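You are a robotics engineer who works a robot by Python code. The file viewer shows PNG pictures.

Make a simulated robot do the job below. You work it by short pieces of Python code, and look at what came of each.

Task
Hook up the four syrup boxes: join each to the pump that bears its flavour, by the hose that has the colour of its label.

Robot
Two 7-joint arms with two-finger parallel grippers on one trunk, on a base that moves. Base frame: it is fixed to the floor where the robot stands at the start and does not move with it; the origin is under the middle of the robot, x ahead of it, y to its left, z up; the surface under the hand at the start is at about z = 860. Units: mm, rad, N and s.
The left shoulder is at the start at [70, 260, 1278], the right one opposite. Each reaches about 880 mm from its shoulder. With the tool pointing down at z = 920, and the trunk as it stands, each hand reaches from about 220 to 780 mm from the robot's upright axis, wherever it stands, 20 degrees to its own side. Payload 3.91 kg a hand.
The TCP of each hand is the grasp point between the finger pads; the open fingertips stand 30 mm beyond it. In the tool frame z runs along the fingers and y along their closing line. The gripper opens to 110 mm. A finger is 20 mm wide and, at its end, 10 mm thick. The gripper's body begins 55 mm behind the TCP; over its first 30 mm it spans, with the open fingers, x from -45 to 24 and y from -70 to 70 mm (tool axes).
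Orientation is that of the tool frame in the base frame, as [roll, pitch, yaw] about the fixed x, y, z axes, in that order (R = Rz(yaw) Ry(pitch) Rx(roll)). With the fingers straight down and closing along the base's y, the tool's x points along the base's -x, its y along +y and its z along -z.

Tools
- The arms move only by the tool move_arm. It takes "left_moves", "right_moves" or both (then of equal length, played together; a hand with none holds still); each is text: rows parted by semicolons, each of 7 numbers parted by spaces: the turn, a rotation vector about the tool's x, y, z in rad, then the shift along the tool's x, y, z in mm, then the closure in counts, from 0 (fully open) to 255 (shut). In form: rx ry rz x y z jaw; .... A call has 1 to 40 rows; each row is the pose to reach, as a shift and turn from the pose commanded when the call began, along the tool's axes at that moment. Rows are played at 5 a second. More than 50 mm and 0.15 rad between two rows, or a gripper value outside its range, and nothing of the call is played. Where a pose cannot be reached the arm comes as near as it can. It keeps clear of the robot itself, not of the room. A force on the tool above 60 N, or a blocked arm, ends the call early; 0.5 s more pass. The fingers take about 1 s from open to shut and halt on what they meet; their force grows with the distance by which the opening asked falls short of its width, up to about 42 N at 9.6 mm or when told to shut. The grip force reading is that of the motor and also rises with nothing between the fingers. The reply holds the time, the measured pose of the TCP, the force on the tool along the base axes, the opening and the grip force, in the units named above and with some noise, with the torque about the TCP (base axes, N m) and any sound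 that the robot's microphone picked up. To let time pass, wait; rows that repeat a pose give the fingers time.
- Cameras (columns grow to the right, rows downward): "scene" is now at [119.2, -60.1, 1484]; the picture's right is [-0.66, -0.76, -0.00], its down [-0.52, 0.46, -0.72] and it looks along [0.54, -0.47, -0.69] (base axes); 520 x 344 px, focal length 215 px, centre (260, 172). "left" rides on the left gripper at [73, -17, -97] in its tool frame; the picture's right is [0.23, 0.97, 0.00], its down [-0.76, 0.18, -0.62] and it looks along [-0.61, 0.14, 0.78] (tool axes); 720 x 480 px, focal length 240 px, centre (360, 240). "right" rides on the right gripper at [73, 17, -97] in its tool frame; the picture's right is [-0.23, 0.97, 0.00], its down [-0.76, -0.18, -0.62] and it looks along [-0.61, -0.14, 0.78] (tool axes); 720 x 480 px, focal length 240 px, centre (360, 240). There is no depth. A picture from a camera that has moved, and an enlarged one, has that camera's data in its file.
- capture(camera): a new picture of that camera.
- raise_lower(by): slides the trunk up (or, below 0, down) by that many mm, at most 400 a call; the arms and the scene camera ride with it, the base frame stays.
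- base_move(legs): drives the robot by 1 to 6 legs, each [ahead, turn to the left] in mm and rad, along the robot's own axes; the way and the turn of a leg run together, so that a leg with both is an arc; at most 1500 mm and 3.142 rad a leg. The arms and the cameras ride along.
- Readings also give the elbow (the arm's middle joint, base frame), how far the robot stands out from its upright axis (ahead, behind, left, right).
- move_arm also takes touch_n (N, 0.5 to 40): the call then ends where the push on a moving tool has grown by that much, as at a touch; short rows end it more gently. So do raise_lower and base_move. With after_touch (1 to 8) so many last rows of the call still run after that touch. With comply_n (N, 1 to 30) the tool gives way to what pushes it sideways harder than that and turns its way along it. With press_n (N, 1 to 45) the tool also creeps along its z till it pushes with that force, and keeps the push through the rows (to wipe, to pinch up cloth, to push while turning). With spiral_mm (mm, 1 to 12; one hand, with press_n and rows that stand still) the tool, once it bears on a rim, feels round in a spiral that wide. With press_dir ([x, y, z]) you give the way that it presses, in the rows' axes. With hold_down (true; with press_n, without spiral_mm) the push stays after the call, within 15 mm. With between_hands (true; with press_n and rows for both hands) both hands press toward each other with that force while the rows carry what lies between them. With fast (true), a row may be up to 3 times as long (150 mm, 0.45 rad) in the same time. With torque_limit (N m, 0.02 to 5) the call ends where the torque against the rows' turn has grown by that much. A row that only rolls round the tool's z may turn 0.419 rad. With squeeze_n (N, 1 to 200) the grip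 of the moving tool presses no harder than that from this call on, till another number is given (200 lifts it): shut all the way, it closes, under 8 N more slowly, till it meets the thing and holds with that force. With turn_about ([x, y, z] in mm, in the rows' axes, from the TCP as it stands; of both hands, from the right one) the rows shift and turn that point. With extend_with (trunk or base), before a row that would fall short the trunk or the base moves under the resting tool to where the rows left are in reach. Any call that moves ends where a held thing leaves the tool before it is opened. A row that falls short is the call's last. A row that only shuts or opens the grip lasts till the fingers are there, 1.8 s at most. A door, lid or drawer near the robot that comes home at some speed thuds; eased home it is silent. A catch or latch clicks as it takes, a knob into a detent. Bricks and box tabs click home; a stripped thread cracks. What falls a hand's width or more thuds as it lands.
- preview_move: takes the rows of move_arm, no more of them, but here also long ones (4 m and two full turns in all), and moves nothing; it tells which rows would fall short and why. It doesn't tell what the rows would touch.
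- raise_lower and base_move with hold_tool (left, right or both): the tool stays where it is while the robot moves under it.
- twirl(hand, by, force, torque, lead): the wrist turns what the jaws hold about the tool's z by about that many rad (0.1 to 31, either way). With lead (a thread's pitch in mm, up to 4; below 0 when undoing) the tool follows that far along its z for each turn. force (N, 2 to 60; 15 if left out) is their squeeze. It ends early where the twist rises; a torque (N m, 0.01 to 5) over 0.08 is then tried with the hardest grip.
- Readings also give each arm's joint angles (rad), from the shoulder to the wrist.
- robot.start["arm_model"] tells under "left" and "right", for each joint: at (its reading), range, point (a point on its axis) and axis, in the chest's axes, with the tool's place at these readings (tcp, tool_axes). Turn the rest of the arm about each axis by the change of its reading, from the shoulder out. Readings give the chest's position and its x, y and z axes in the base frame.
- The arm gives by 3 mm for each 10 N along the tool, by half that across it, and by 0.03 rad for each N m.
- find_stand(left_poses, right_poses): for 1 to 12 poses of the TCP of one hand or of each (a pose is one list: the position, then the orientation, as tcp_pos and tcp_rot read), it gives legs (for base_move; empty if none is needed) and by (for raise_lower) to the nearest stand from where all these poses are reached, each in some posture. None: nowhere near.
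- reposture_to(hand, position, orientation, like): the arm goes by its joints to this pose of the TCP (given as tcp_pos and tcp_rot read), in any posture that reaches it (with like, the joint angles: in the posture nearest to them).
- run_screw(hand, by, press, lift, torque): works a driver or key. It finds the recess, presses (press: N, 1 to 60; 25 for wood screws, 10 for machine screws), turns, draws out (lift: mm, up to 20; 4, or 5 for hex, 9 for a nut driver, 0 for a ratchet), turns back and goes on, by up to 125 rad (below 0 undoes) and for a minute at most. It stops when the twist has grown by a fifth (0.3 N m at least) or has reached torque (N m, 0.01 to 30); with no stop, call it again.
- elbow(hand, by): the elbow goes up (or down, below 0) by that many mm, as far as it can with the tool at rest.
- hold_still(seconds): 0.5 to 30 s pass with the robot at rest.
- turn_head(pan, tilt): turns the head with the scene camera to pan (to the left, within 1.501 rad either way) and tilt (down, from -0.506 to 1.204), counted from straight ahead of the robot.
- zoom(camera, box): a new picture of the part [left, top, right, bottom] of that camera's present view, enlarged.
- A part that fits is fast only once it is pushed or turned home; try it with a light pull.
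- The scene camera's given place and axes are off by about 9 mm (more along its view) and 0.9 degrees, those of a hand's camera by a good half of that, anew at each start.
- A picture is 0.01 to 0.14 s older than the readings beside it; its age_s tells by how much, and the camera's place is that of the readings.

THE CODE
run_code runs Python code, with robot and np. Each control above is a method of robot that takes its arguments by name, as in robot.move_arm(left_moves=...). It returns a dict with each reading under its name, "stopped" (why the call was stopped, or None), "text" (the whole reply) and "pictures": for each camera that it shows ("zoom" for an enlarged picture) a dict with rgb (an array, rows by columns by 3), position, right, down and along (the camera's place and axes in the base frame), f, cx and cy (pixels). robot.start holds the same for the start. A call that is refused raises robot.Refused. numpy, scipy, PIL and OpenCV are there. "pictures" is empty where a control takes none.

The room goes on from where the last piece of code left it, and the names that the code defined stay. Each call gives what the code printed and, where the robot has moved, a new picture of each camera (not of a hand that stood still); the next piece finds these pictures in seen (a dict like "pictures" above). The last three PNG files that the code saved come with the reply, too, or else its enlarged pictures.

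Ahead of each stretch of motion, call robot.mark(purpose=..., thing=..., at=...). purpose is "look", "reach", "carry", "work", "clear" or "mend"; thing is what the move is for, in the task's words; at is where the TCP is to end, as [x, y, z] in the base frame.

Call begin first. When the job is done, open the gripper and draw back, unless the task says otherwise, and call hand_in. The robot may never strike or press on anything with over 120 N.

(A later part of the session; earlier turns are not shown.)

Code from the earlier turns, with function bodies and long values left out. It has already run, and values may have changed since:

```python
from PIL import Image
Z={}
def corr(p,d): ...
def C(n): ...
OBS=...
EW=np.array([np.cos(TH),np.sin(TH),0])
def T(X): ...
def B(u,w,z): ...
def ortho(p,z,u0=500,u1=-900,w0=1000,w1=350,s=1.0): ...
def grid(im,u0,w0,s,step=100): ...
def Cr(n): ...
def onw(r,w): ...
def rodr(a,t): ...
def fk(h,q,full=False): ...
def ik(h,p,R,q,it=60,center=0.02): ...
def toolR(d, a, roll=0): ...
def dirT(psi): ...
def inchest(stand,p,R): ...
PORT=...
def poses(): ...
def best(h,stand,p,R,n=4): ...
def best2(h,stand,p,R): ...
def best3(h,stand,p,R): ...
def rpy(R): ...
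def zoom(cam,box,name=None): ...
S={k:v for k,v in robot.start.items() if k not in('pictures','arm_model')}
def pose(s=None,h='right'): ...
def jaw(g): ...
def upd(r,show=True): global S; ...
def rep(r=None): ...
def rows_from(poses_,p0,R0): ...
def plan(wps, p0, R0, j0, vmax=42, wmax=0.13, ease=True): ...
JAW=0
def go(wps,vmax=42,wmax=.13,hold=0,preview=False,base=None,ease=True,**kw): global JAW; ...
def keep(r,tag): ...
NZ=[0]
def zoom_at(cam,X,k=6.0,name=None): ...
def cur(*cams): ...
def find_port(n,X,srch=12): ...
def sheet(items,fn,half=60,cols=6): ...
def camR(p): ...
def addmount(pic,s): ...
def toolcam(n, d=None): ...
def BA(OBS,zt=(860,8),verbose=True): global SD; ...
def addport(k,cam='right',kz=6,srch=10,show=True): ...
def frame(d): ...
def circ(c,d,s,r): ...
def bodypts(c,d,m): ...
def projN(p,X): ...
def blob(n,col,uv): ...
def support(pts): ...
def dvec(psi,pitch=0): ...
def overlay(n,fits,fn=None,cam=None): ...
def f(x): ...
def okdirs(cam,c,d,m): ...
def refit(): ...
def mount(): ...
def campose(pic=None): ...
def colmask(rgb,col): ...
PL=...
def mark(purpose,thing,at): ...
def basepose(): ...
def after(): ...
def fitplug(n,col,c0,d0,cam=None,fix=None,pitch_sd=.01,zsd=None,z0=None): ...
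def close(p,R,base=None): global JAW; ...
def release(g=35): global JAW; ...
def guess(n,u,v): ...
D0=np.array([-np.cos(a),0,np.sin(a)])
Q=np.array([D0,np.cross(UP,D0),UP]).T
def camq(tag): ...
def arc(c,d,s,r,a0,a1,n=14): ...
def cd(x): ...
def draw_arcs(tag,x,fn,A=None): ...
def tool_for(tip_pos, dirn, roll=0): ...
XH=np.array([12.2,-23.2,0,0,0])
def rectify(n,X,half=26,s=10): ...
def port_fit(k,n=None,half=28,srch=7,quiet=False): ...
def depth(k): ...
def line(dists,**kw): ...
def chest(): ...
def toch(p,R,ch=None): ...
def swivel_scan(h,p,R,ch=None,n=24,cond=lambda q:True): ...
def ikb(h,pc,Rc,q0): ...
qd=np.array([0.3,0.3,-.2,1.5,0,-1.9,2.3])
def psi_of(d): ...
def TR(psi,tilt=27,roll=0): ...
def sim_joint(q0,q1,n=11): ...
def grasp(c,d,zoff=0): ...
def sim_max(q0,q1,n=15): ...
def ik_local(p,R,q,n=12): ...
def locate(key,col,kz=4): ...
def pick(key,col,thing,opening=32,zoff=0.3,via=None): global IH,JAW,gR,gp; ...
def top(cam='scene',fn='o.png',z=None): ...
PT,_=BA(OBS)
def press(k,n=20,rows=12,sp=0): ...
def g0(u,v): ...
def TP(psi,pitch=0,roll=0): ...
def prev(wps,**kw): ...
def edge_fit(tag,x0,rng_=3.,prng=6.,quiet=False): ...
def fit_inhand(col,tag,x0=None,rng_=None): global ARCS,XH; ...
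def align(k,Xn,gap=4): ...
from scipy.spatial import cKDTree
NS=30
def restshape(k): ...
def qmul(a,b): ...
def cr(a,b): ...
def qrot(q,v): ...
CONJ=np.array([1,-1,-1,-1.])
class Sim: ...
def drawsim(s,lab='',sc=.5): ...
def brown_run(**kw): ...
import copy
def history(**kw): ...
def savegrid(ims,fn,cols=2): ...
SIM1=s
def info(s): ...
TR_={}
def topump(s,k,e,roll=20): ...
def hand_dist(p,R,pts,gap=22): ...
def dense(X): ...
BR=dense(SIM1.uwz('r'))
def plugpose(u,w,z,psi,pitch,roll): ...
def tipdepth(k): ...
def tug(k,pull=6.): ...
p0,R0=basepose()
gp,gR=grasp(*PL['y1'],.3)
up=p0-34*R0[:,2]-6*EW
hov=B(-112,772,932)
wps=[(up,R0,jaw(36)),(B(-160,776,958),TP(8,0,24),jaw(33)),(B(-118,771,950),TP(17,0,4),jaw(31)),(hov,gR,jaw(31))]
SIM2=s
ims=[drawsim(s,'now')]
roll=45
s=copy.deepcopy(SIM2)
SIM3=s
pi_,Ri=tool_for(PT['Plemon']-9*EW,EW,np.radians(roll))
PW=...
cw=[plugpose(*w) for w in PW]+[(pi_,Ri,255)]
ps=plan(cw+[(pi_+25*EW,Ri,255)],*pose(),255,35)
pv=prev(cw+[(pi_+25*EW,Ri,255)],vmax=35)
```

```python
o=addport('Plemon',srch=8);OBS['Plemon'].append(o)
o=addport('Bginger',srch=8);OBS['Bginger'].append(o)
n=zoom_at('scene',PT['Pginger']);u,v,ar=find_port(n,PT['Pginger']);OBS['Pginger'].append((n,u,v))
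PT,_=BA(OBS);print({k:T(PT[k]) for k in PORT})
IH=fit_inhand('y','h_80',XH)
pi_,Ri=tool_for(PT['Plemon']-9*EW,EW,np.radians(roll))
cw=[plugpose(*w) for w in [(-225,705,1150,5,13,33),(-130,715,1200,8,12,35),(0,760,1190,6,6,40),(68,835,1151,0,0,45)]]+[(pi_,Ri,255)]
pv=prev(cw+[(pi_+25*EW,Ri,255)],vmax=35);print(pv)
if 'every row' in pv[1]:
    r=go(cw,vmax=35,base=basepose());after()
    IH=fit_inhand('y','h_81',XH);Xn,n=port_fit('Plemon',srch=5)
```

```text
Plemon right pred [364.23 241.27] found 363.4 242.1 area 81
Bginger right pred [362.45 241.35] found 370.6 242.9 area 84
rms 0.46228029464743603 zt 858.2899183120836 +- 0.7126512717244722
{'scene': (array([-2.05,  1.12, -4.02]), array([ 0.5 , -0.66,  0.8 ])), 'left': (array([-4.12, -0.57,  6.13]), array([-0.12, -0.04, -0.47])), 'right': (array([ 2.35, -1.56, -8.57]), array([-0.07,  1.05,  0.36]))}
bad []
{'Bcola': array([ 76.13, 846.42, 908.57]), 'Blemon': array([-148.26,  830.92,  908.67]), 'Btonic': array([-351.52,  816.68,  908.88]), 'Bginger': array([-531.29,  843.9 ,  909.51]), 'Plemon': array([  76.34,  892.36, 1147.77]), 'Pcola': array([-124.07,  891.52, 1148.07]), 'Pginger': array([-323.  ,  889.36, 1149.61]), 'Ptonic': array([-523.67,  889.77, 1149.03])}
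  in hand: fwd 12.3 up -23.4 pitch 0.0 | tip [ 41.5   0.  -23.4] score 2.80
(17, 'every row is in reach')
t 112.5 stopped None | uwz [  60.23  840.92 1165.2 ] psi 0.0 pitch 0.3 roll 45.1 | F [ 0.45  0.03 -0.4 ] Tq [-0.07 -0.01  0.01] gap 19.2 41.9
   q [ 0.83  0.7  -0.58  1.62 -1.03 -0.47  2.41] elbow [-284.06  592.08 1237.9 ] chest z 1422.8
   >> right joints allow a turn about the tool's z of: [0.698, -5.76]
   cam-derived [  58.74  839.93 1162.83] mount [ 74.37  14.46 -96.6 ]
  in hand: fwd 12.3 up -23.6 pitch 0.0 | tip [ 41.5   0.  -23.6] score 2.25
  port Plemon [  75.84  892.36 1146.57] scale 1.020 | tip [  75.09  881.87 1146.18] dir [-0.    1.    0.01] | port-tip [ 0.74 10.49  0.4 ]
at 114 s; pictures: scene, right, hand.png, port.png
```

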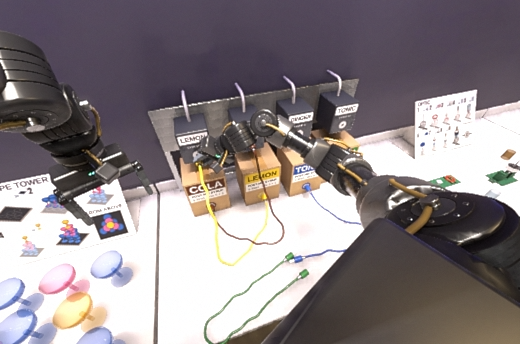

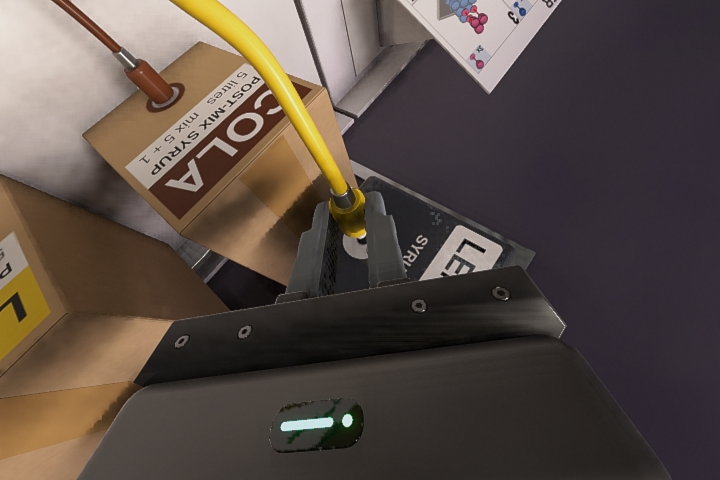

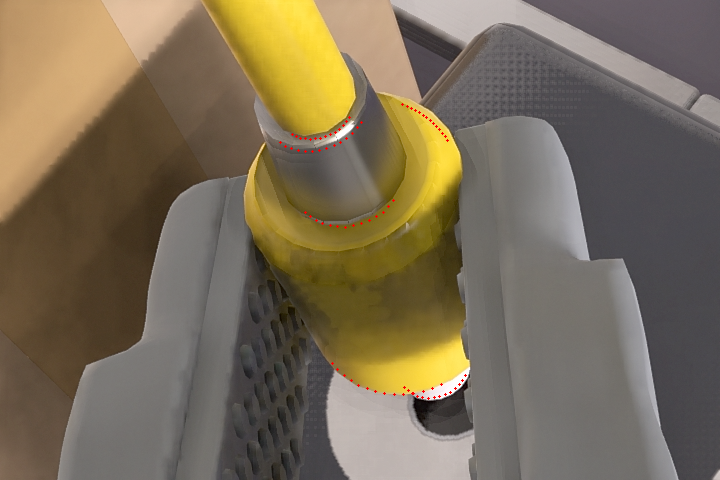

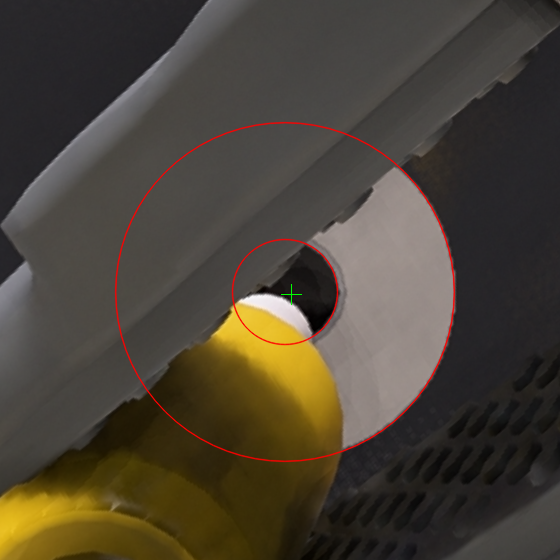

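```python
def tug(k,pull=6.):
    f0=T(S['right_force'])[1];dist=(abs(min(f0,0))+pull)/2.0+1.2;n=max(2,int(np.ceil(dist/2.2)))
    r=line([-dist*(i+1)/n for i in range(n)]+[-dist]*2);depth(k);print('   mean force uwz',T(r['right_mean force']))
    NZ[0]+=1;tag='h_%d'%NZ[0];zoom('right',[288,172,408,252],tag);draw_arcs(tag,XH,'hand.png');return r
mark('work','yellow hose plug into the lemon pump',tool_for(Xn+15*EW,EW,np.radians(roll))[0])
r=press('Plemon',20,13)
if 'snap' in r['text']: r=tug('Plemon')
top()
```

```text
t 117.0 stopped None | uwz [  58.95  866.06 1166.8 ] psi 0.5 pitch -0.1 roll 45.0 | F [ -2.52 -13.26   0.  ] Tq [ 0.16 -0.02  0.1 ] gap 19.2 41.8
   q [ 0.88  0.68 -0.59  1.49 -1.02 -0.42  2.33] elbow [-273.18  603.03 1250.8 ] chest z 1423.5
   >> left_mean force: [0.12, 0.0, 0.09]
   >> right_mean force: [-8.74, 1.94, 0.52]
   >> right joints allow a turn about the tool's z of: [1.047, -6.109]
   >> heard: snap
   cam-derived [  57.36  865.21 1166.55] mount [ 73.55  15.69 -97.97]
   tip - port (u,w,z) [-1.89 14.19  2.1 ]
t 118.4 stopped None | uwz [  59.22  865.41 1166.4 ] psi -0.3 pitch 0.8 roll 45.3 | F [-0.25  8.45  1.7 ] Tq [-0.24  0.06 -0.1 ] gap 19.2 41.9
   q [ 0.86  0.69 -0.58  1.53 -1.01 -0.45  2.34] elbow [-276.56  598.59 1244.  ] chest z 1423.1
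   >> left_mean force: [0.15, -0.1, -0.02]
   >> right_mean force: [7.85, -2.97, 2.32]
   >> right joints allow a turn about the tool's z of: [0.873, -6.109]
   cam-derived [  59.89  865.02 1166.06] mount [ 73.93  17.55 -96.18]
   tip - port (u,w,z) [ 0.07 14.49  2.25]
   mean force uwz [0.3  8.39 2.32]
at 118 s; pictures: scene, right, hand.png, o.png
```

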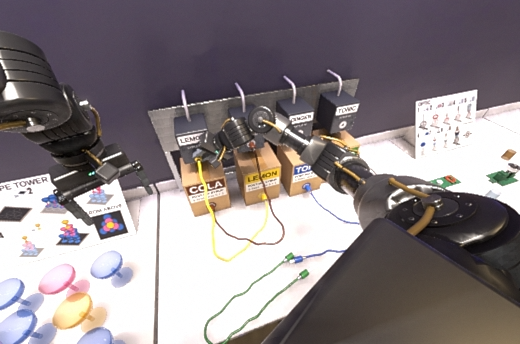

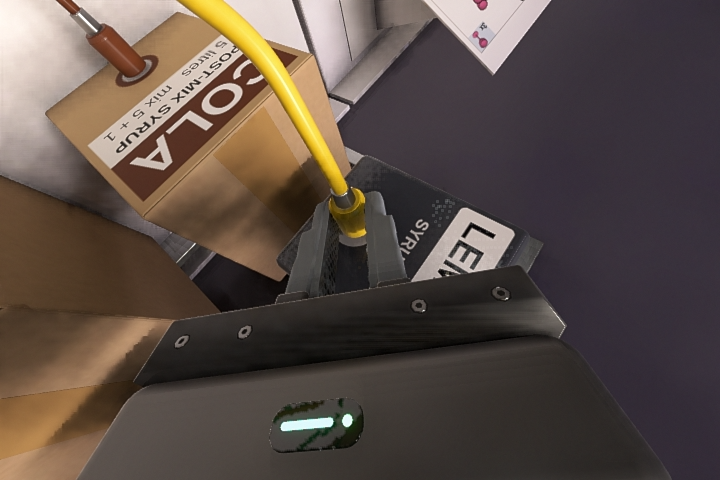

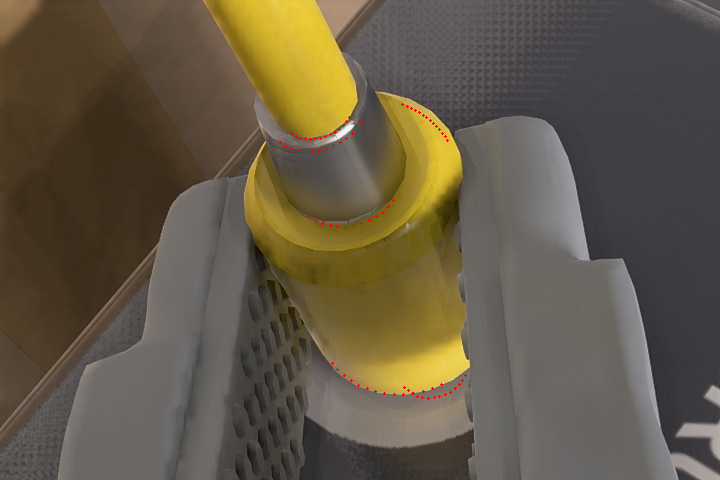

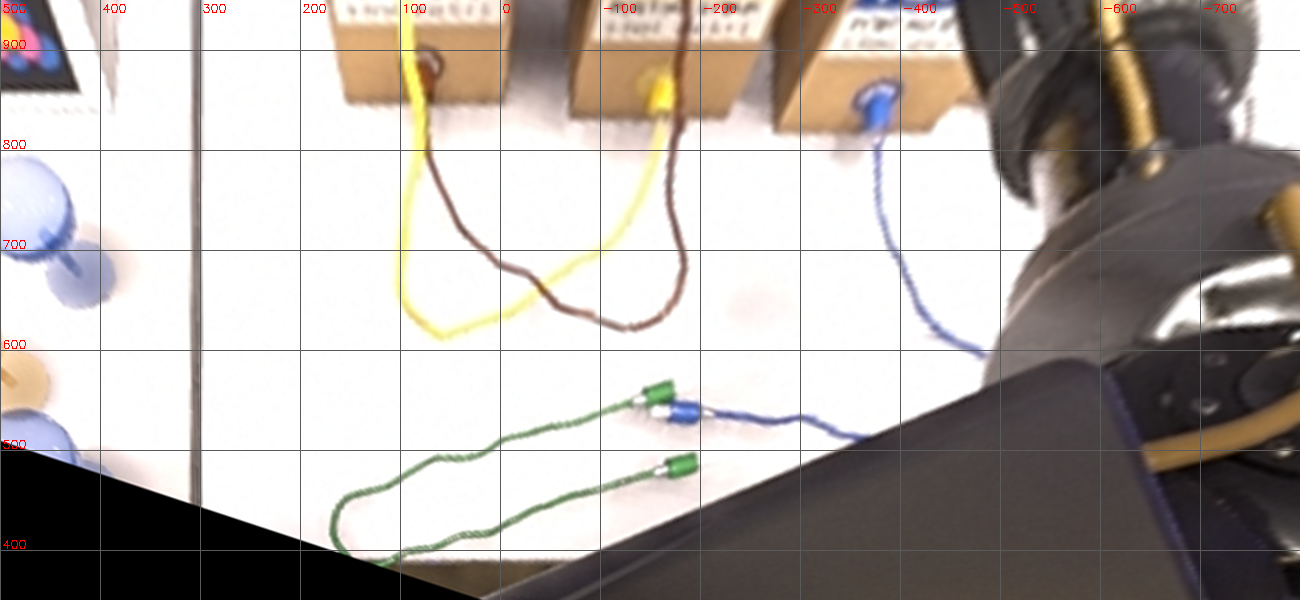

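```python
s=copy.deepcopy(SIM3);s.mu=.25
s.move('g',2,[(-157,555,869.5,-75,0,0)]);s.move('g',1,[(-180,484,869.5,-77,0,0)]);s.move('b',1,[(-200,520,869.5,88,0,0),(-183,535,869.5,88,0,0)])
for k in(('b',1),('g',1),('g',2)): del s.fix[k]
s.run(.4);SIM4=s
def info(s): return ' '.join('%s%d %s'%(k,e,s.plug(k,e)[[0,1,3]].round().astype(int).tolist()) for k,e in(('b',1),('g',1),('g',2)) if (k,e) not in s.fix)
ims=[drawsim(s,'now '+info(s))]
BG=[(-520,795,912,0,0,0),(-531,829,909,0,0,0)];PG=[(-323,835,1152,0,0,30),(-323,875,1149,0,0,30)]
for nm,e,w in[('g1 box low',1,[(-200,500,920,-72,0,0),(-380,600,950,-55,0,0),(-490,730,940,-20,0,0)]+BG),
 ('g1 box high',1,[(-200,520,950,-60,10,0),(-330,620,1130,-40,30,0),(-480,700,1080,-15,15,0)]+BG),
 ('g2 box',2,[(-190,570,920,-70,0,0),(-380,640,950,-55,0,0),(-490,740,940,-20,0,0)]+BG),
 ('g2 pump',2,[(-190,570,920,-65,0,0),(-280,650,1050,-35,15,15),(-320,770,1150,-8,8,30)]+PG),
 ('g1 pump',1,[(-200,510,920,-65,0,0),(-280,620,1050,-35,15,15),(-320,770,1150,-8,8,30)]+PG)]:
    s=copy.deepcopy(SIM4);s.move('g',e,w,speed=.18);s.run(.3);TR_[nm]=s;ims.append(drawsim(s,nm+' '+info(s)))
savegrid(ims,'a.png')
```

```text
at 118 s; pictures: a.png
```

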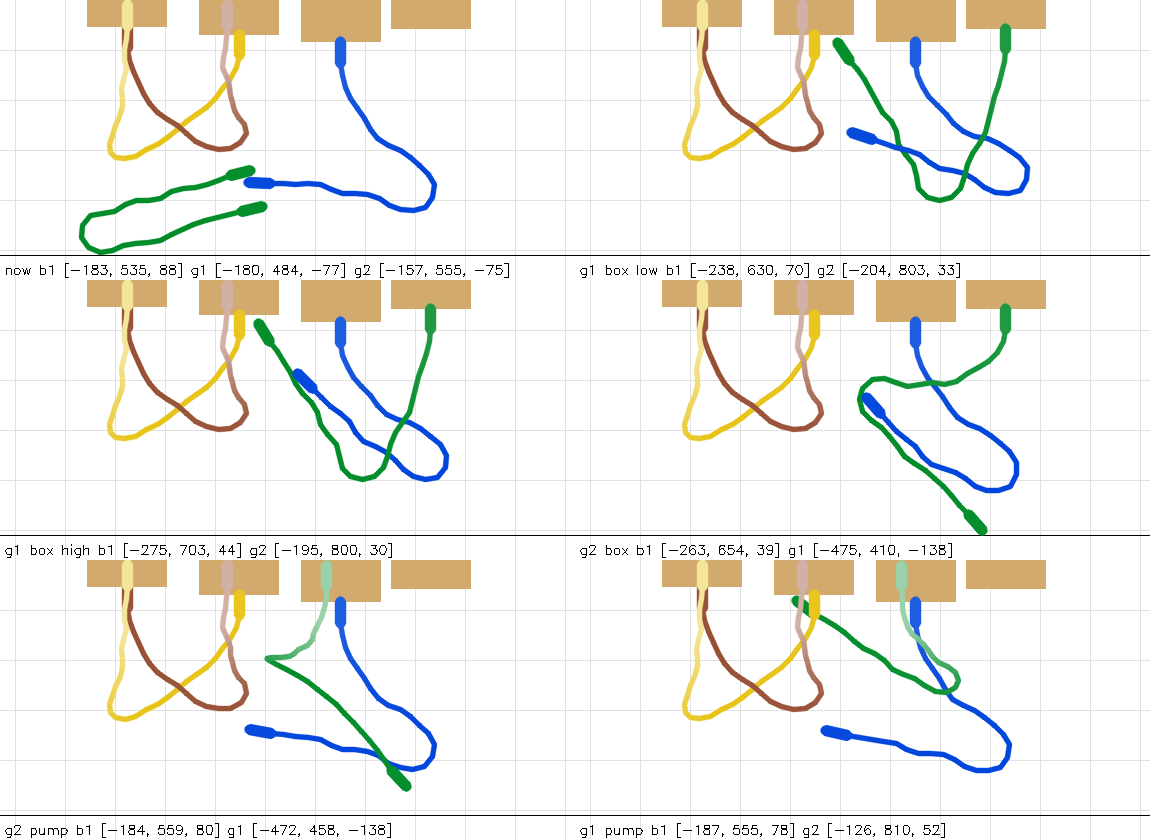

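```python
PATHS={'late':[(-200,495,915,-75,0,0),(-400,570,935,-72,0,0),(-500,690,935,-45,0,0)],
'low':[(-200,500,920,-72,0,0),(-380,600,950,-55,0,0),(-490,730,940,-20,0,0)],
'near':[(-210,490,915,-77,0,0),(-440,540,935,-65,0,0),(-520,690,935,-20,0,0)]}
ims=[]
for nm,w in PATHS.items():
    for mu in(.17,.25,.36):
        s=copy.deepcopy(SIM4);s.mu=mu;s.move('g',1,w+BG,speed=.18);TR_[nm,mu]=s;ims.append(drawsim(s,'%s %.2f '%(nm,mu)+info(s),.4))
savegrid(ims,'a.png',3)
```

```text
at 118 s; pictures: a.png
```

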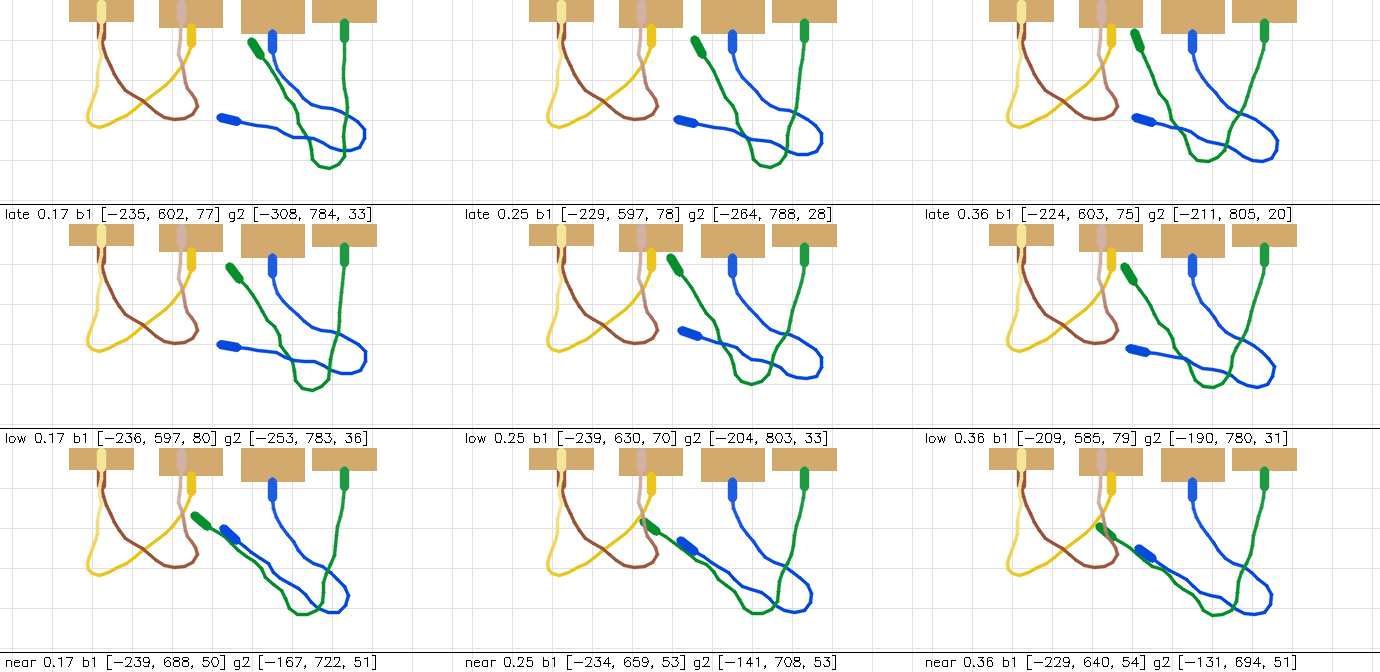

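```python
import types
class Sim2(Sim):
    muh=.8
    def step(s,it):
        x=s.x;dt=s.dt;e=x[s.b]-x[s.a];n=s.ks*(e-qrot(s.q,s.e0))+.06*(s.v[s.b]-s.v[s.a]-cr(s.w,e))
        F=np.zeros_like(x);F[s.a]+=n;F[s.b]-=n;F[:,2]-=9.81*s.m[:,0];Tq=cr(e,n)
        dq=qmul(s.q[s.jb],s.q[s.ja]*CONJ);M=s.kb*2*dq[:,1:]*np.sign(dq[:,:1])+6e-5*(s.w[s.jb]-s.w[s.ja]);Tq[s.ja]+=M;Tq[s.jb]-=M
        if it%20==0:
            mid=(x[s.a]+x[s.b])/2;pr=cKDTree(mid).query_pairs(.05,output_type='ndarray');s.pr=pr[(np.abs(pr[:,0]-pr[:,1])>4)|(s.hid[s.a[pr[:,0]]]!=s.hid[s.a[pr[:,1]]])]
        if len(s.pr):
            i,j=s.pr.T;p1=x[s.a[i]];p2=x[s.a[j]];d1=e[i];d2=e[j];r=p1-p2;a=(d1*d1).sum(1);E=(d2*d2).sum(1);f=(d2*r).sum(1);c=(d1*r).sum(1);b=(d1*d2).sum(1)
            u=np.clip((b*f-c*E)/(a*E-b*b+1e-14),0,1);t=np.clip((b*u+f)/E,0,1);u=np.clip((b*t-c)/a,0,1)
            dd=r+u[:,None]*d1-t[:,None]*d2;D=np.linalg.norm(dd,axis=1);sr=np.minimum(s.rad[s.a],s.rad[s.b]);pen=sr[i]+sr[j]-D;m=pen>0
            if m.any():
                i,j,u,t,nn,pen=i[m],j[m],u[m,None],t[m,None],dd[m]/D[m,None],pen[m,None]
                vr=(1-u)*s.v[s.a[i]]+u*s.v[s.b[i]]-(1-t)*s.v[s.a[j]]-t*s.v[s.b[j]];vn=(vr*nn).sum(1)[:,None];vt=vr-vn*nn;fn=np.maximum(150*pen-.1*vn,0)
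                fc=fn*nn-vt*np.minimum(s.muh*fn/(np.linalg.norm(vt,axis=1)[:,None]+1e-9),.5)
                np.add.at(F,s.a[i],(1-u)*fc);np.add.at(F,s.b[i],u*fc);np.add.at(F,s.a[j],-(1-t)*fc);np.add.at(F,s.b[j],-t*fc)
        s.v+=dt*F/s.m;s.v*=1-s.damp*dt;s.w+=dt*Tq/s.I;s.w*=1-4*dt
        g=(x[:,2]+dt*s.v[:,2]<s.rad)&(x[:,0]>.39);jn=np.where(g,(s.rad-x[:,2])/dt*.5-s.v[:,2],0).clip(0);s.v[:,2]+=jn
        vt=np.hypot(s.v[:,0],s.v[:,1]);s.v[:,:2]*=(1-np.minimum(1,s.mu*jn/(vt+1e-12)))[:,None]
        face=np.where(x[:,1]>-.04,.846,np.where(x[:,1]>-.25,.831,np.where(x[:,1]>-.43,.8165,.844)))-.012
        hit=(x[:,0]>face)&(x[:,2]<.197)&(s.v[:,0]>0);s.v[hit,0]=0
        x+=dt*s.v;s.q+=.5*dt*qmul(np.c_[np.zeros(len(s.w)),s.w],s.q);s.q/=np.linalg.norm(s.q,axis=1)[:,None]
        for f,b,g,pf,pb,q in s.fix.values(): x[f]=pf;x[b]=pb;s.v[f]=s.v[b]=0;s.q[g]=q;s.w[g]=0
def clone(s0,mu,muh,mp=None,damp=1.):
    s=copy.deepcopy(s0);s.__class__=Sim2;s.mu=mu;s.muh=muh;s.damp=damp
    if mp:
        m=np.full(NS+1,.045*.025);m[[0,-1]]=mp*.65;m[[1,-2]]+=mp*.35;s.m=np.tile(m,4)[:,None]
    return s
PWy=[(-452,768,915,52,0,0),(-443,748,1000,48,5,0),(-350,730,1060,26,10,12),(-235,745,985,1,0,38),(-165,780,915,0,0,46),(-148,816,908,0,0,46)]
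print('real y1 -107,787,19  b1 -182,537')
for mu,muh,mp in((.25,.7,.016),(.25,.7,.006),(.35,.7,.005),(.25,.25,.005),(.15,.5,.016),(.4,.4,.003)):
    s=clone(SIM1,mu,muh,mp);s.move('y',2,PWy,speed=.18);print(mu,muh,mp,s.plug('y',1)[[0,1,3]].round(),s.plug('b',1)[[0,1,3]].round())
```

```text
real y1 -107,787,19  b1 -182,537
0.25 0.7 0.016 [-212.  804.   -8.] [-169.  528.   92.]
0.25 0.7 0.006 [-59. 764.  39.] [-169.  532.   82.]
0.35 0.7 0.005 [-105.  790.   29.] [-214.  517.   93.]
0.25 0.25 0.005 [-207.  804.   -7.] [-169.  534.   88.]
0.15 0.5 0.016 [-121.  805.   17.] [-134.  529.   81.]
0.4 0.4 0.003 [-189.  804.   -1.] [-222.  517.   95.]
at 118 s; pictures: none, as the robot has not moved
```

```python
PATHS={'low':[(-200,500,920,-72,0,0),(-380,600,950,-55,0,0),(-490,730,940,-20,0,0)],
'early':[(-200,505,925,-66,0,0),(-350,610,970,-35,0,0),(-480,730,950,-5,0,0)],
'high':[(-200,520,950,-60,10,0),(-330,620,1100,-40,25,0),(-480,700,1060,-15,12,0)]}
ims=[]
for nm,w in PATHS.items():
    for par in((.25,.7,.009),(.32,.7,.006),(.18,.5,.016)):
        s=clone(SIM4,*par);s.move('g',1,w+BG,speed=.18);TR_[nm,par]=s;ims.append(drawsim(s,'%s %.2f '%(nm,par[0])+info(s),.4))
savegrid(ims,'a.png',3)
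```

```text
at 118 s; pictures: a.png
```

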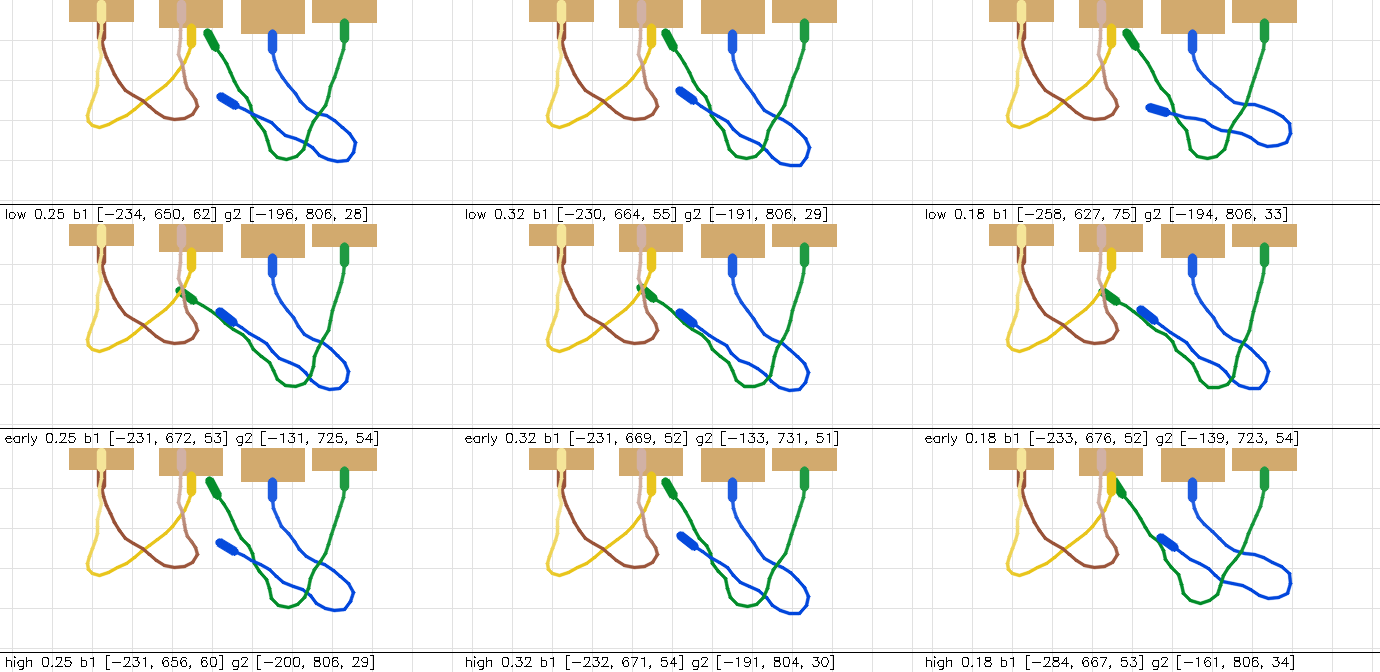

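```python
PATHS={'late':[(-200,495,915,-75,0,0),(-400,570,935,-72,0,0),(-500,690,935,-45,0,0)],
'later':[(-200,495,915,-75,0,0),(-400,590,935,-75,0,0),(-530,710,935,-58,0,0)],
'far':[(-205,505,920,-72,0,0),(-370,630,950,-68,0,0),(-500,740,945,-45,0,0)]}
ims=[]
for nm,w in PATHS.items():
    for par in((.25,.7,.009),(.32,.7,.006),(.18,.5,.016)):
        s=clone(SIM4,*par);s.move('g',1,w+BG,speed=.18);TR_[nm,par]=s;ims.append(drawsim(s,'%s %.2f '%(nm,par[0])+info(s),.4))
savegrid(ims,'a.png',3)
```

```text
at 118 s; pictures: a.png
```

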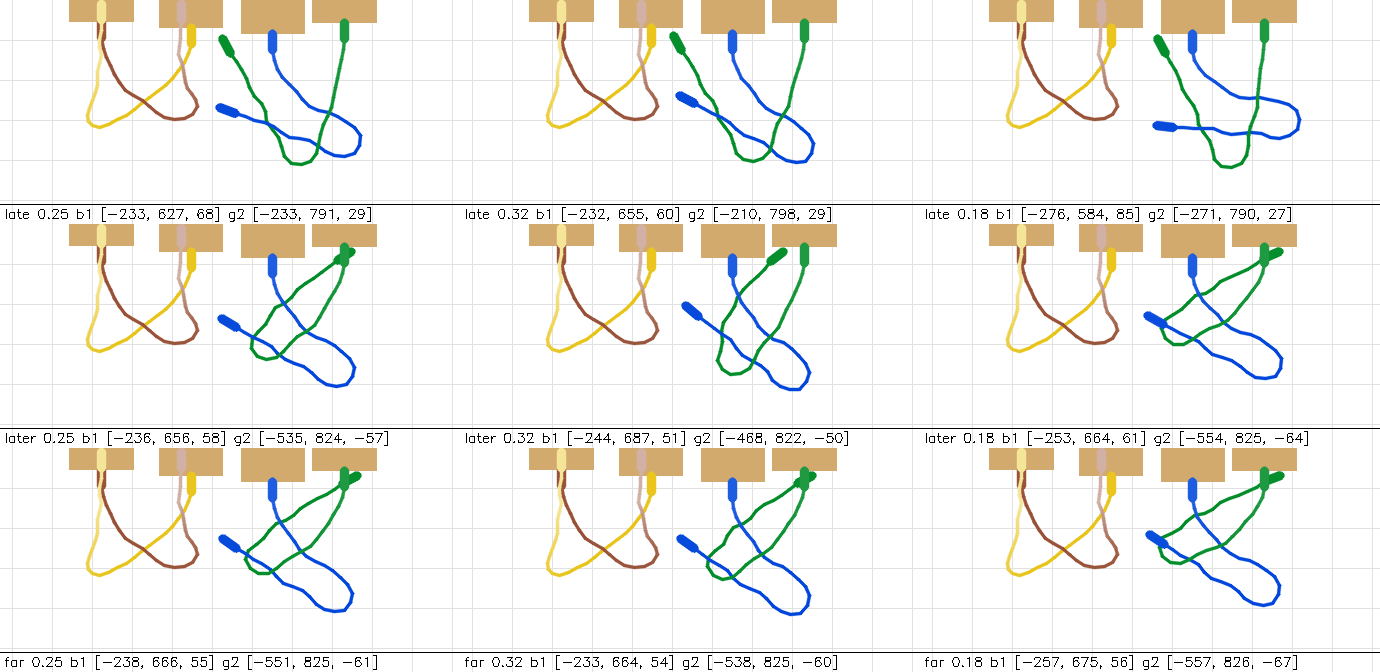

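```python
p0,R0=basepose();up=p0-55*R0[:,2]-20*EW
mark('clear','yellow hose plug in the lemon pump',up);release(38)
r=go([(up,R0,jaw(38))],vmax=35,base=(p0,R0));after()
gp,gR=grasp(*PL['g1'],.3);hov=gp+[0,0,42]-12*PL['g1'][1];hovR=TP(-72,0,10)
print(ikb('right',*toch(hov,hovR),qd),ikb('right',*toch(gp,gR),qd))
for wps in([(B(-10,690,1190),TP(0,10,20),jaw(37)),(B(-90,570,1060),TP(-25,15,0),jaw(36)),(B(-140,505,975),TP(-55,8,8),jaw(36)),(hov,hovR,jaw(36))],
           [(B(0,700,1190),TP(0,10,0),jaw(37)),(B(-70,580,1040),TP(-15,15,-10),jaw(36)),(B(-140,505,965),TP(-50,8,5),jaw(36)),(hov,hovR,jaw(36))]):
    print(prev(wps+[(gp,gR,jaw(36))]))
qn=np.array(S['right_joint angles']);m,q1=ikb('right',*toch(hov,hovR),qd);sim_joint(qn,q1,9)
```

```text
t 120.7 stopped None | uwz [  59.51  865.07 1166.8 ] psi -0.3 pitch 0.8 roll 45.3 | F [-0.08 -0.18 -1.3 ] Tq [ 0.01 -0.02  0.02] gap 38.4 0.1
   q [ 0.86  0.68 -0.58  1.52 -1.   -0.45  2.33] elbow [-274.67  598.45 1244.1 ] chest z 1422.5
   >> left_mean force: [-0.12, -0.07, 0.05]
   >> right_mean force: [0.14, 0.12, -0.24]
   >> right joints allow a turn about the tool's z of: [1.047, -6.109]
t 121.8 stopped None | uwz [  24.28  815.43 1199.2 ] psi 0.1 pitch 0.3 roll 44.9 | F [-0.09 -0.72  0.3 ] Tq [-0.01  0.02  0.  ] gap 38.4 0.1
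   q [ 0.82  0.81 -0.51  1.79 -1.15 -0.45  2.56] elbow [-319.38  585.42 1254.2 ] chest z 1422.1
   >> right joints allow a turn about the tool's z of: [0.524, -5.76]
   cam-derived [  25.51  815.55 1198.82] mount [ 73.55  17.91 -95.66]
(np.float64(0.0918106631119607), array([-0.12,  0.74, -0.83,  2.24,  0.  , -1.92,  2.64])) (np.float64(0.10114820710655151), array([-0.24,  0.55, -0.53,  2.06, -0.  , -1.91,  2.36]))
(18, 'right hand would fall short: row 3, 4, 5, 6, 7, 8, 9, 10, 11, 12, 13, 14, 15, 16, 17, 18 (row 3: joint 5, 7 at its end (1 is at the shoulder); short by 10.0 mm and 0.035 rad; ')
(22, 'right hand would fall short: row 4, 5, 6, 7, 8, 9, 10, 11, 12, 13, 14, 15, 16, 17, 18, 19, 20, 21, 22 (row 4: joint 5, 7 at its end (1 is at the shoulder); short by 11.0 mm an')
0.0 tcp [  26.81  815.63 1198.49] max w 838 min z 1155 elbow [-318.95  585.55 1255.84] wrist [ -92.94  729.19 1318.03]
0.1 tcp [  23.87  807.28 1151.46] max w 834 min z 1108 elbow [-323.95  566.36 1228.93] wrist [ -80.43  704.07 1272.18]
0.2 tcp [  14.46  789.29 1106.82] max w 821 min z 1064 elbow [-330.27  544.05 1204.37] wrist [ -71.44  673.05 1230.16]
0.4 tcp [  -1.54  761.63 1064.84] max w 797 min z 1022 elbow [-337.78  518.89 1182.6 ] wrist [ -65.94  637.05 1193.03]
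0.5 tcp [ -23.91  724.21 1026.1 ] max w 764 min z 983 elbow [-346.37  491.21 1164.02] wrist [ -63.79  597.18 1161.65]
0.6 tcp [-51.97 676.88 991.66] max w 719 min z 949 elbow [-355.86  461.35 1148.97] wrist [ -64.81  554.67 1136.57]
0.8 tcp [-84.62 619.67 963.19] max w 662 min z 922 elbow [-366.1   429.74 1137.75] wrist [ -68.73  510.79 1118.09]
0.9 tcp [-120.27  553.05  942.98] max w 600 min z 903 elbow [-376.89  396.82 1130.61] wrist [ -75.24  466.79 1106.18]
1.0 tcp [-156.96  478.33  933.8 ] max w 537 min z 898 elbow [-388.04  363.06 1127.73] wrist [ -84.04  423.79 1100.56]
at 122 s; pictures: scene, right
```

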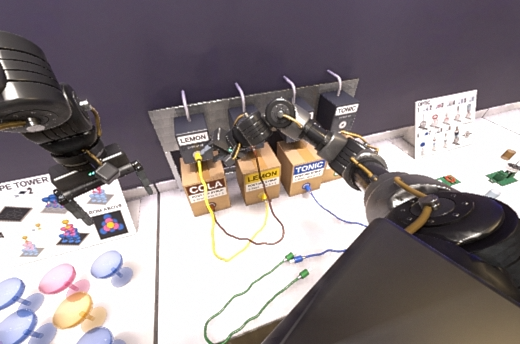

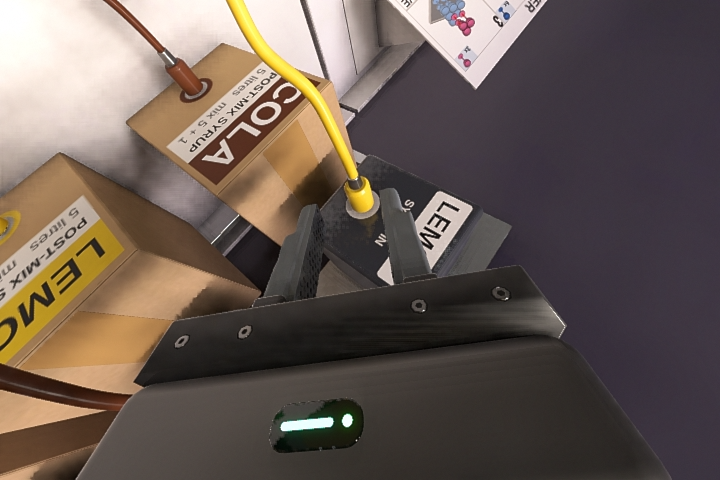

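```python
LOOPS=np.vstack([dense(SIM4.uwz('r')),dense(SIM4.uwz('y'))])
def seg_dist(a,b,pts):
    t=np.clip((pts-a)@(b-a)/((b-a)@(b-a)),0,1);return np.linalg.norm(pts-a-t[:,None]*(b-a),axis=1).min()
def joint_clear(q0,q1,pts,n=21,gap=38):
    c,Rc=chest();o=[];f=[]
    for t in np.linspace(0,1,n):
        p,R,P,A=fk('right',q0+(q1-q0)*t,True);o.append(hand_dist(c+Rc@p,Rc@R,pts,gap)[1]);f.append(round(seg_dist(c+Rc@P[3],c+Rc@P[5],pts)-55))
    return o,min(f)
print('direct',joint_clear(qn,q1,LOOPS))
for mid,mR in[(B(-30,700,1170),TP(20,5,40)),(B(-60,660,1140),TP(20,5,30)),(B(-60,620,1110),TP(20,10,20)),(B(-20,720,1210),TP(15,0,45))]:
    qm=ik_local(mid,mR,qn);ps=plan([(mid,mR,0)],*pose(),0);print(qm,joint_clear(qm,q1,LOOPS),sim_max(qm,q1),[hand_dist(p,R,LOOPS,38)[1] for p,R,_ in ps],prev([(mid,mR,jaw(36))])[1][:90])
```

```text
direct ([44, 32, 20, 11, 18, 29, 37, 44, 51, 53, 54, 58, 50, 38, 30, 10, 12, 16, 26, 54, 88], 112)
[ 0.5   1.06 -0.4   2.13 -1.04 -0.22  2.36] ([88, 79, 71, 65, 63, 62, 64, 66, 68, 67, 62, 57, 52, 44, 28, 22, 25, 25, 34, 58, 88], 150) (733, 898) [54, 70, 78, 84, 88] every row is in reach
[ 0.42  1.14 -0.44  2.29 -1.05 -0.4   2.39] ([85, 83, 82, 81, 79, 77, 73, 68, 63, 58, 54, 50, 50, 43, 33, 33, 33, 31, 40, 61, 88], 180) (694, 898) [54, 70, 78, 81, 82, 85] every row is in reach
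[ 0.37  1.09 -0.55  2.45 -1.1  -0.75  2.41] ([101, 100, 98, 95, 92, 88, 84, 80, 76, 72, 70, 65, 56, 49, 48, 46, 42, 41, 49, 66, 88], 206) (654, 898) [52, 64, 77, 86, 89, 97, 101] every row is in reach
[ 0.65  1.02 -0.39  2.08 -1.16 -0.17  2.57] ([106, 95, 85, 77, 69, 62, 55, 53, 57, 66, 73, 68, 62, 55, 39, 23, 24, 25, 30, 54, 88], 146) (752, 898) [59, 84, 100, 106] every row is in reach
at 122 s; pictures: scene
```

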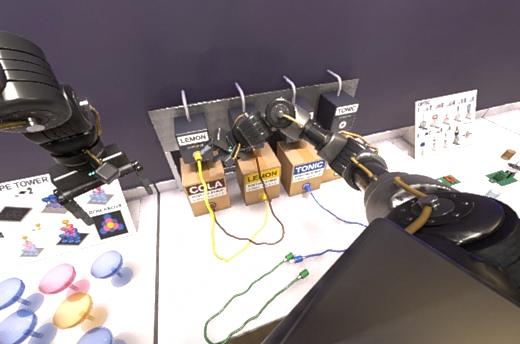

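```python
mark('reach','green hose plug',gp)
r=go([(B(-60,650,1135),TP(18,5,28),jaw(36))],base=basepose())
qm=np.array(S['right_joint angles']);cl=joint_clear(qm,q1,LOOPS);chk=sim_max(qm,q1);print(cl,chk)
if min(cl[0])>22 and chk[1]>890:
    r=upd(robot.reposture_to(hand='right',position=[float(x) for x in hov],orientation=[float(x) for x in rpy(hovR)],like=[float(x) for x in q1]));after()
    locate('g1','g');Image.open('c.png').save('a.png')
    gp,gR=grasp(*PL['g1'],.3);IH=(Q@np.array([12.3,0,-22.6]),D0)
    PW=[(-200,495,912,-73,0,4),(-400,570,935,-72,0,0),(-500,690,935,-45,0,0),(-524,780,915,-5,0,0)]
    pi_,Ri=tool_for(PT['Bginger']-9*EW,EW)
    cw=[plugpose(*w) for w in PW]+[(pi_,Ri,255)]
    print(prev([(gp,gR,JAW)]+cw+[(pi_+25*EW,Ri,255)],vmax=35))
```

```text
t 123.5 stopped None | uwz [ -61.01  649.51 1137.3 ] psi 18.0 pitch 5.1 roll 28.0 | F [ 0.42 -0.29  0.1 ] Tq [-0.01  0.    0.01] gap 36.1 0.0
   q [ 0.44  1.13 -0.47  2.34 -1.1  -0.48  2.47] elbow [-433.78  502.4  1275.6 ] chest z 1422.2
   >> right joints allow a turn about the tool's z of: [0.524, -5.411]
([91, 90, 89, 88, 86, 84, 79, 75, 70, 65, 61, 57, 57, 46, 38, 38, 37, 34, 42, 62, 89], 191) (683, 898)
t 125.8 stopped None | uwz [-155.99  477.01  932.5 ] psi -71.8 pitch -0.2 roll 10.0 | F [-0.51 -0.44  0.3 ] Tq [ 0.01 -0.04  0.  ] gap 36.1 0.0
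   q [-0.12  0.74 -0.83  2.24 -0.01 -1.92  2.64] elbow [-387.84  361.37 1128.9 ] chest z 1422.7
   cam-derived [-156.25  476.8   933.78] mount [ 72.61  17.16 -97.67]
  fit z73 [-182.25  483.42  866.52] [-75.41   0.08] rms 1.48
   g1 [-179.14  482.7   869.3 ] -75.40845262452852
(22, 'every row is in reach')
at 126 s; pictures: scene, right, c.png, a.png
```

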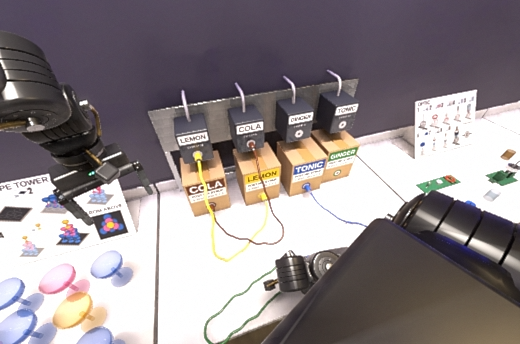

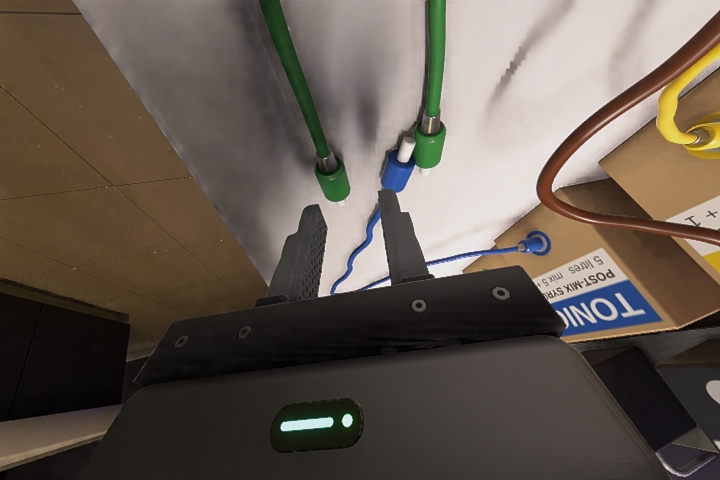

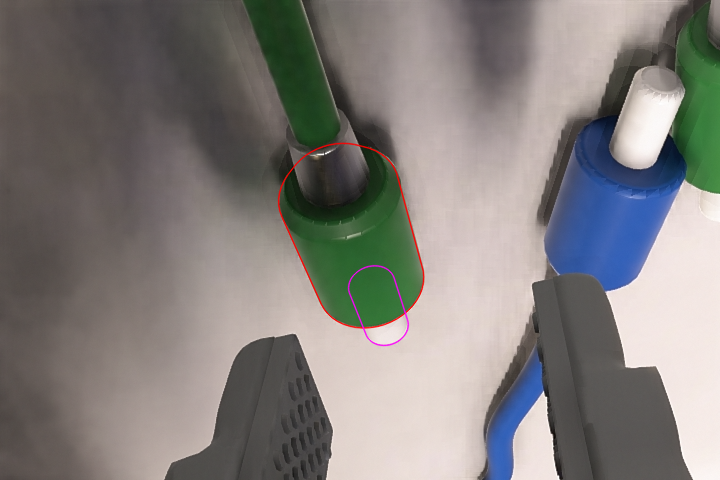

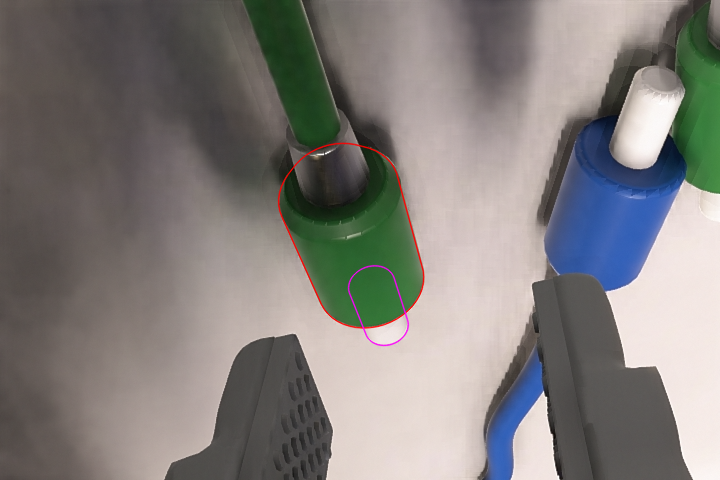

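```python
pick('g1','g','green hose plug',34,via=4);Image.open('hand.png').save('a.png')
pi_,Ri=tool_for(PT['Bginger']-9*EW,EW)
cw=[plugpose(*w) for w in PW]+[(pi_,Ri,255)]
pv=prev(cw+[(pi_+25*EW,Ri,255)],vmax=35);print(pv)
if 'every row' in pv[1] and 18<S['right_finger_gap']<21:
    mark('carry','green hose plug to the ginger box',pi_)
    r=go(cw[:2],vmax=35,base=basepose());after();top()
    s=clone(SIM4,.25,.7,.009);s.move('g',1,PW[:2],speed=.18);Image.fromarray(drawsim(s,info(s),.8)).save('b.png')
```

```text
t 127.3 stopped None | uwz [-168.61  481.33  891.  ] psi -75.6 pitch -0.1 roll -0.1 | F [-0.04 -0.09 -1.1 ] Tq [ 0.02 -0.01 -0.02] gap 19.3 42.0
   q [-0.18  0.61 -0.67  2.06  0.16 -1.9   2.3 ] elbow [-366.72  330.28 1102.1 ] chest z 1422.6
   >> right joints allow a turn about the tool's z of: [0.698, -1.92]
   cam-derived [-168.74  481.51  890.44] mount [ 73.46  17.21 -96.02]
   target [-167.82  479.75  891.8 ]
  in hand: fwd 12.3 up -22.7 pitch 0.0 | tip [ 41.5   0.  -22.7] score 2.54
(20, 'every row is in reach')
t 129.6 stopped None | uwz [-389.98  563.95  960.1 ] psi -72.1 pitch 0.2 roll 0.3 | F [-0.09 -0.72 -0.3 ] Tq [-0.02 -0.02  0.03] gap 19.3 42.1
   q [-0.45  0.53  0.18  2.03  0.7  -1.71  1.  ] elbow [-389.62  255.74 1121.4 ] chest z 1422.6
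   >> right joints allow a turn about the tool's z of: [2.269, -4.538]
   cam-derived [-389.91  565.47  959.42] mount [ 73.06  18.87 -95.94]
at 130 s; pictures: scene, right, a.png, o.png, b.png
```

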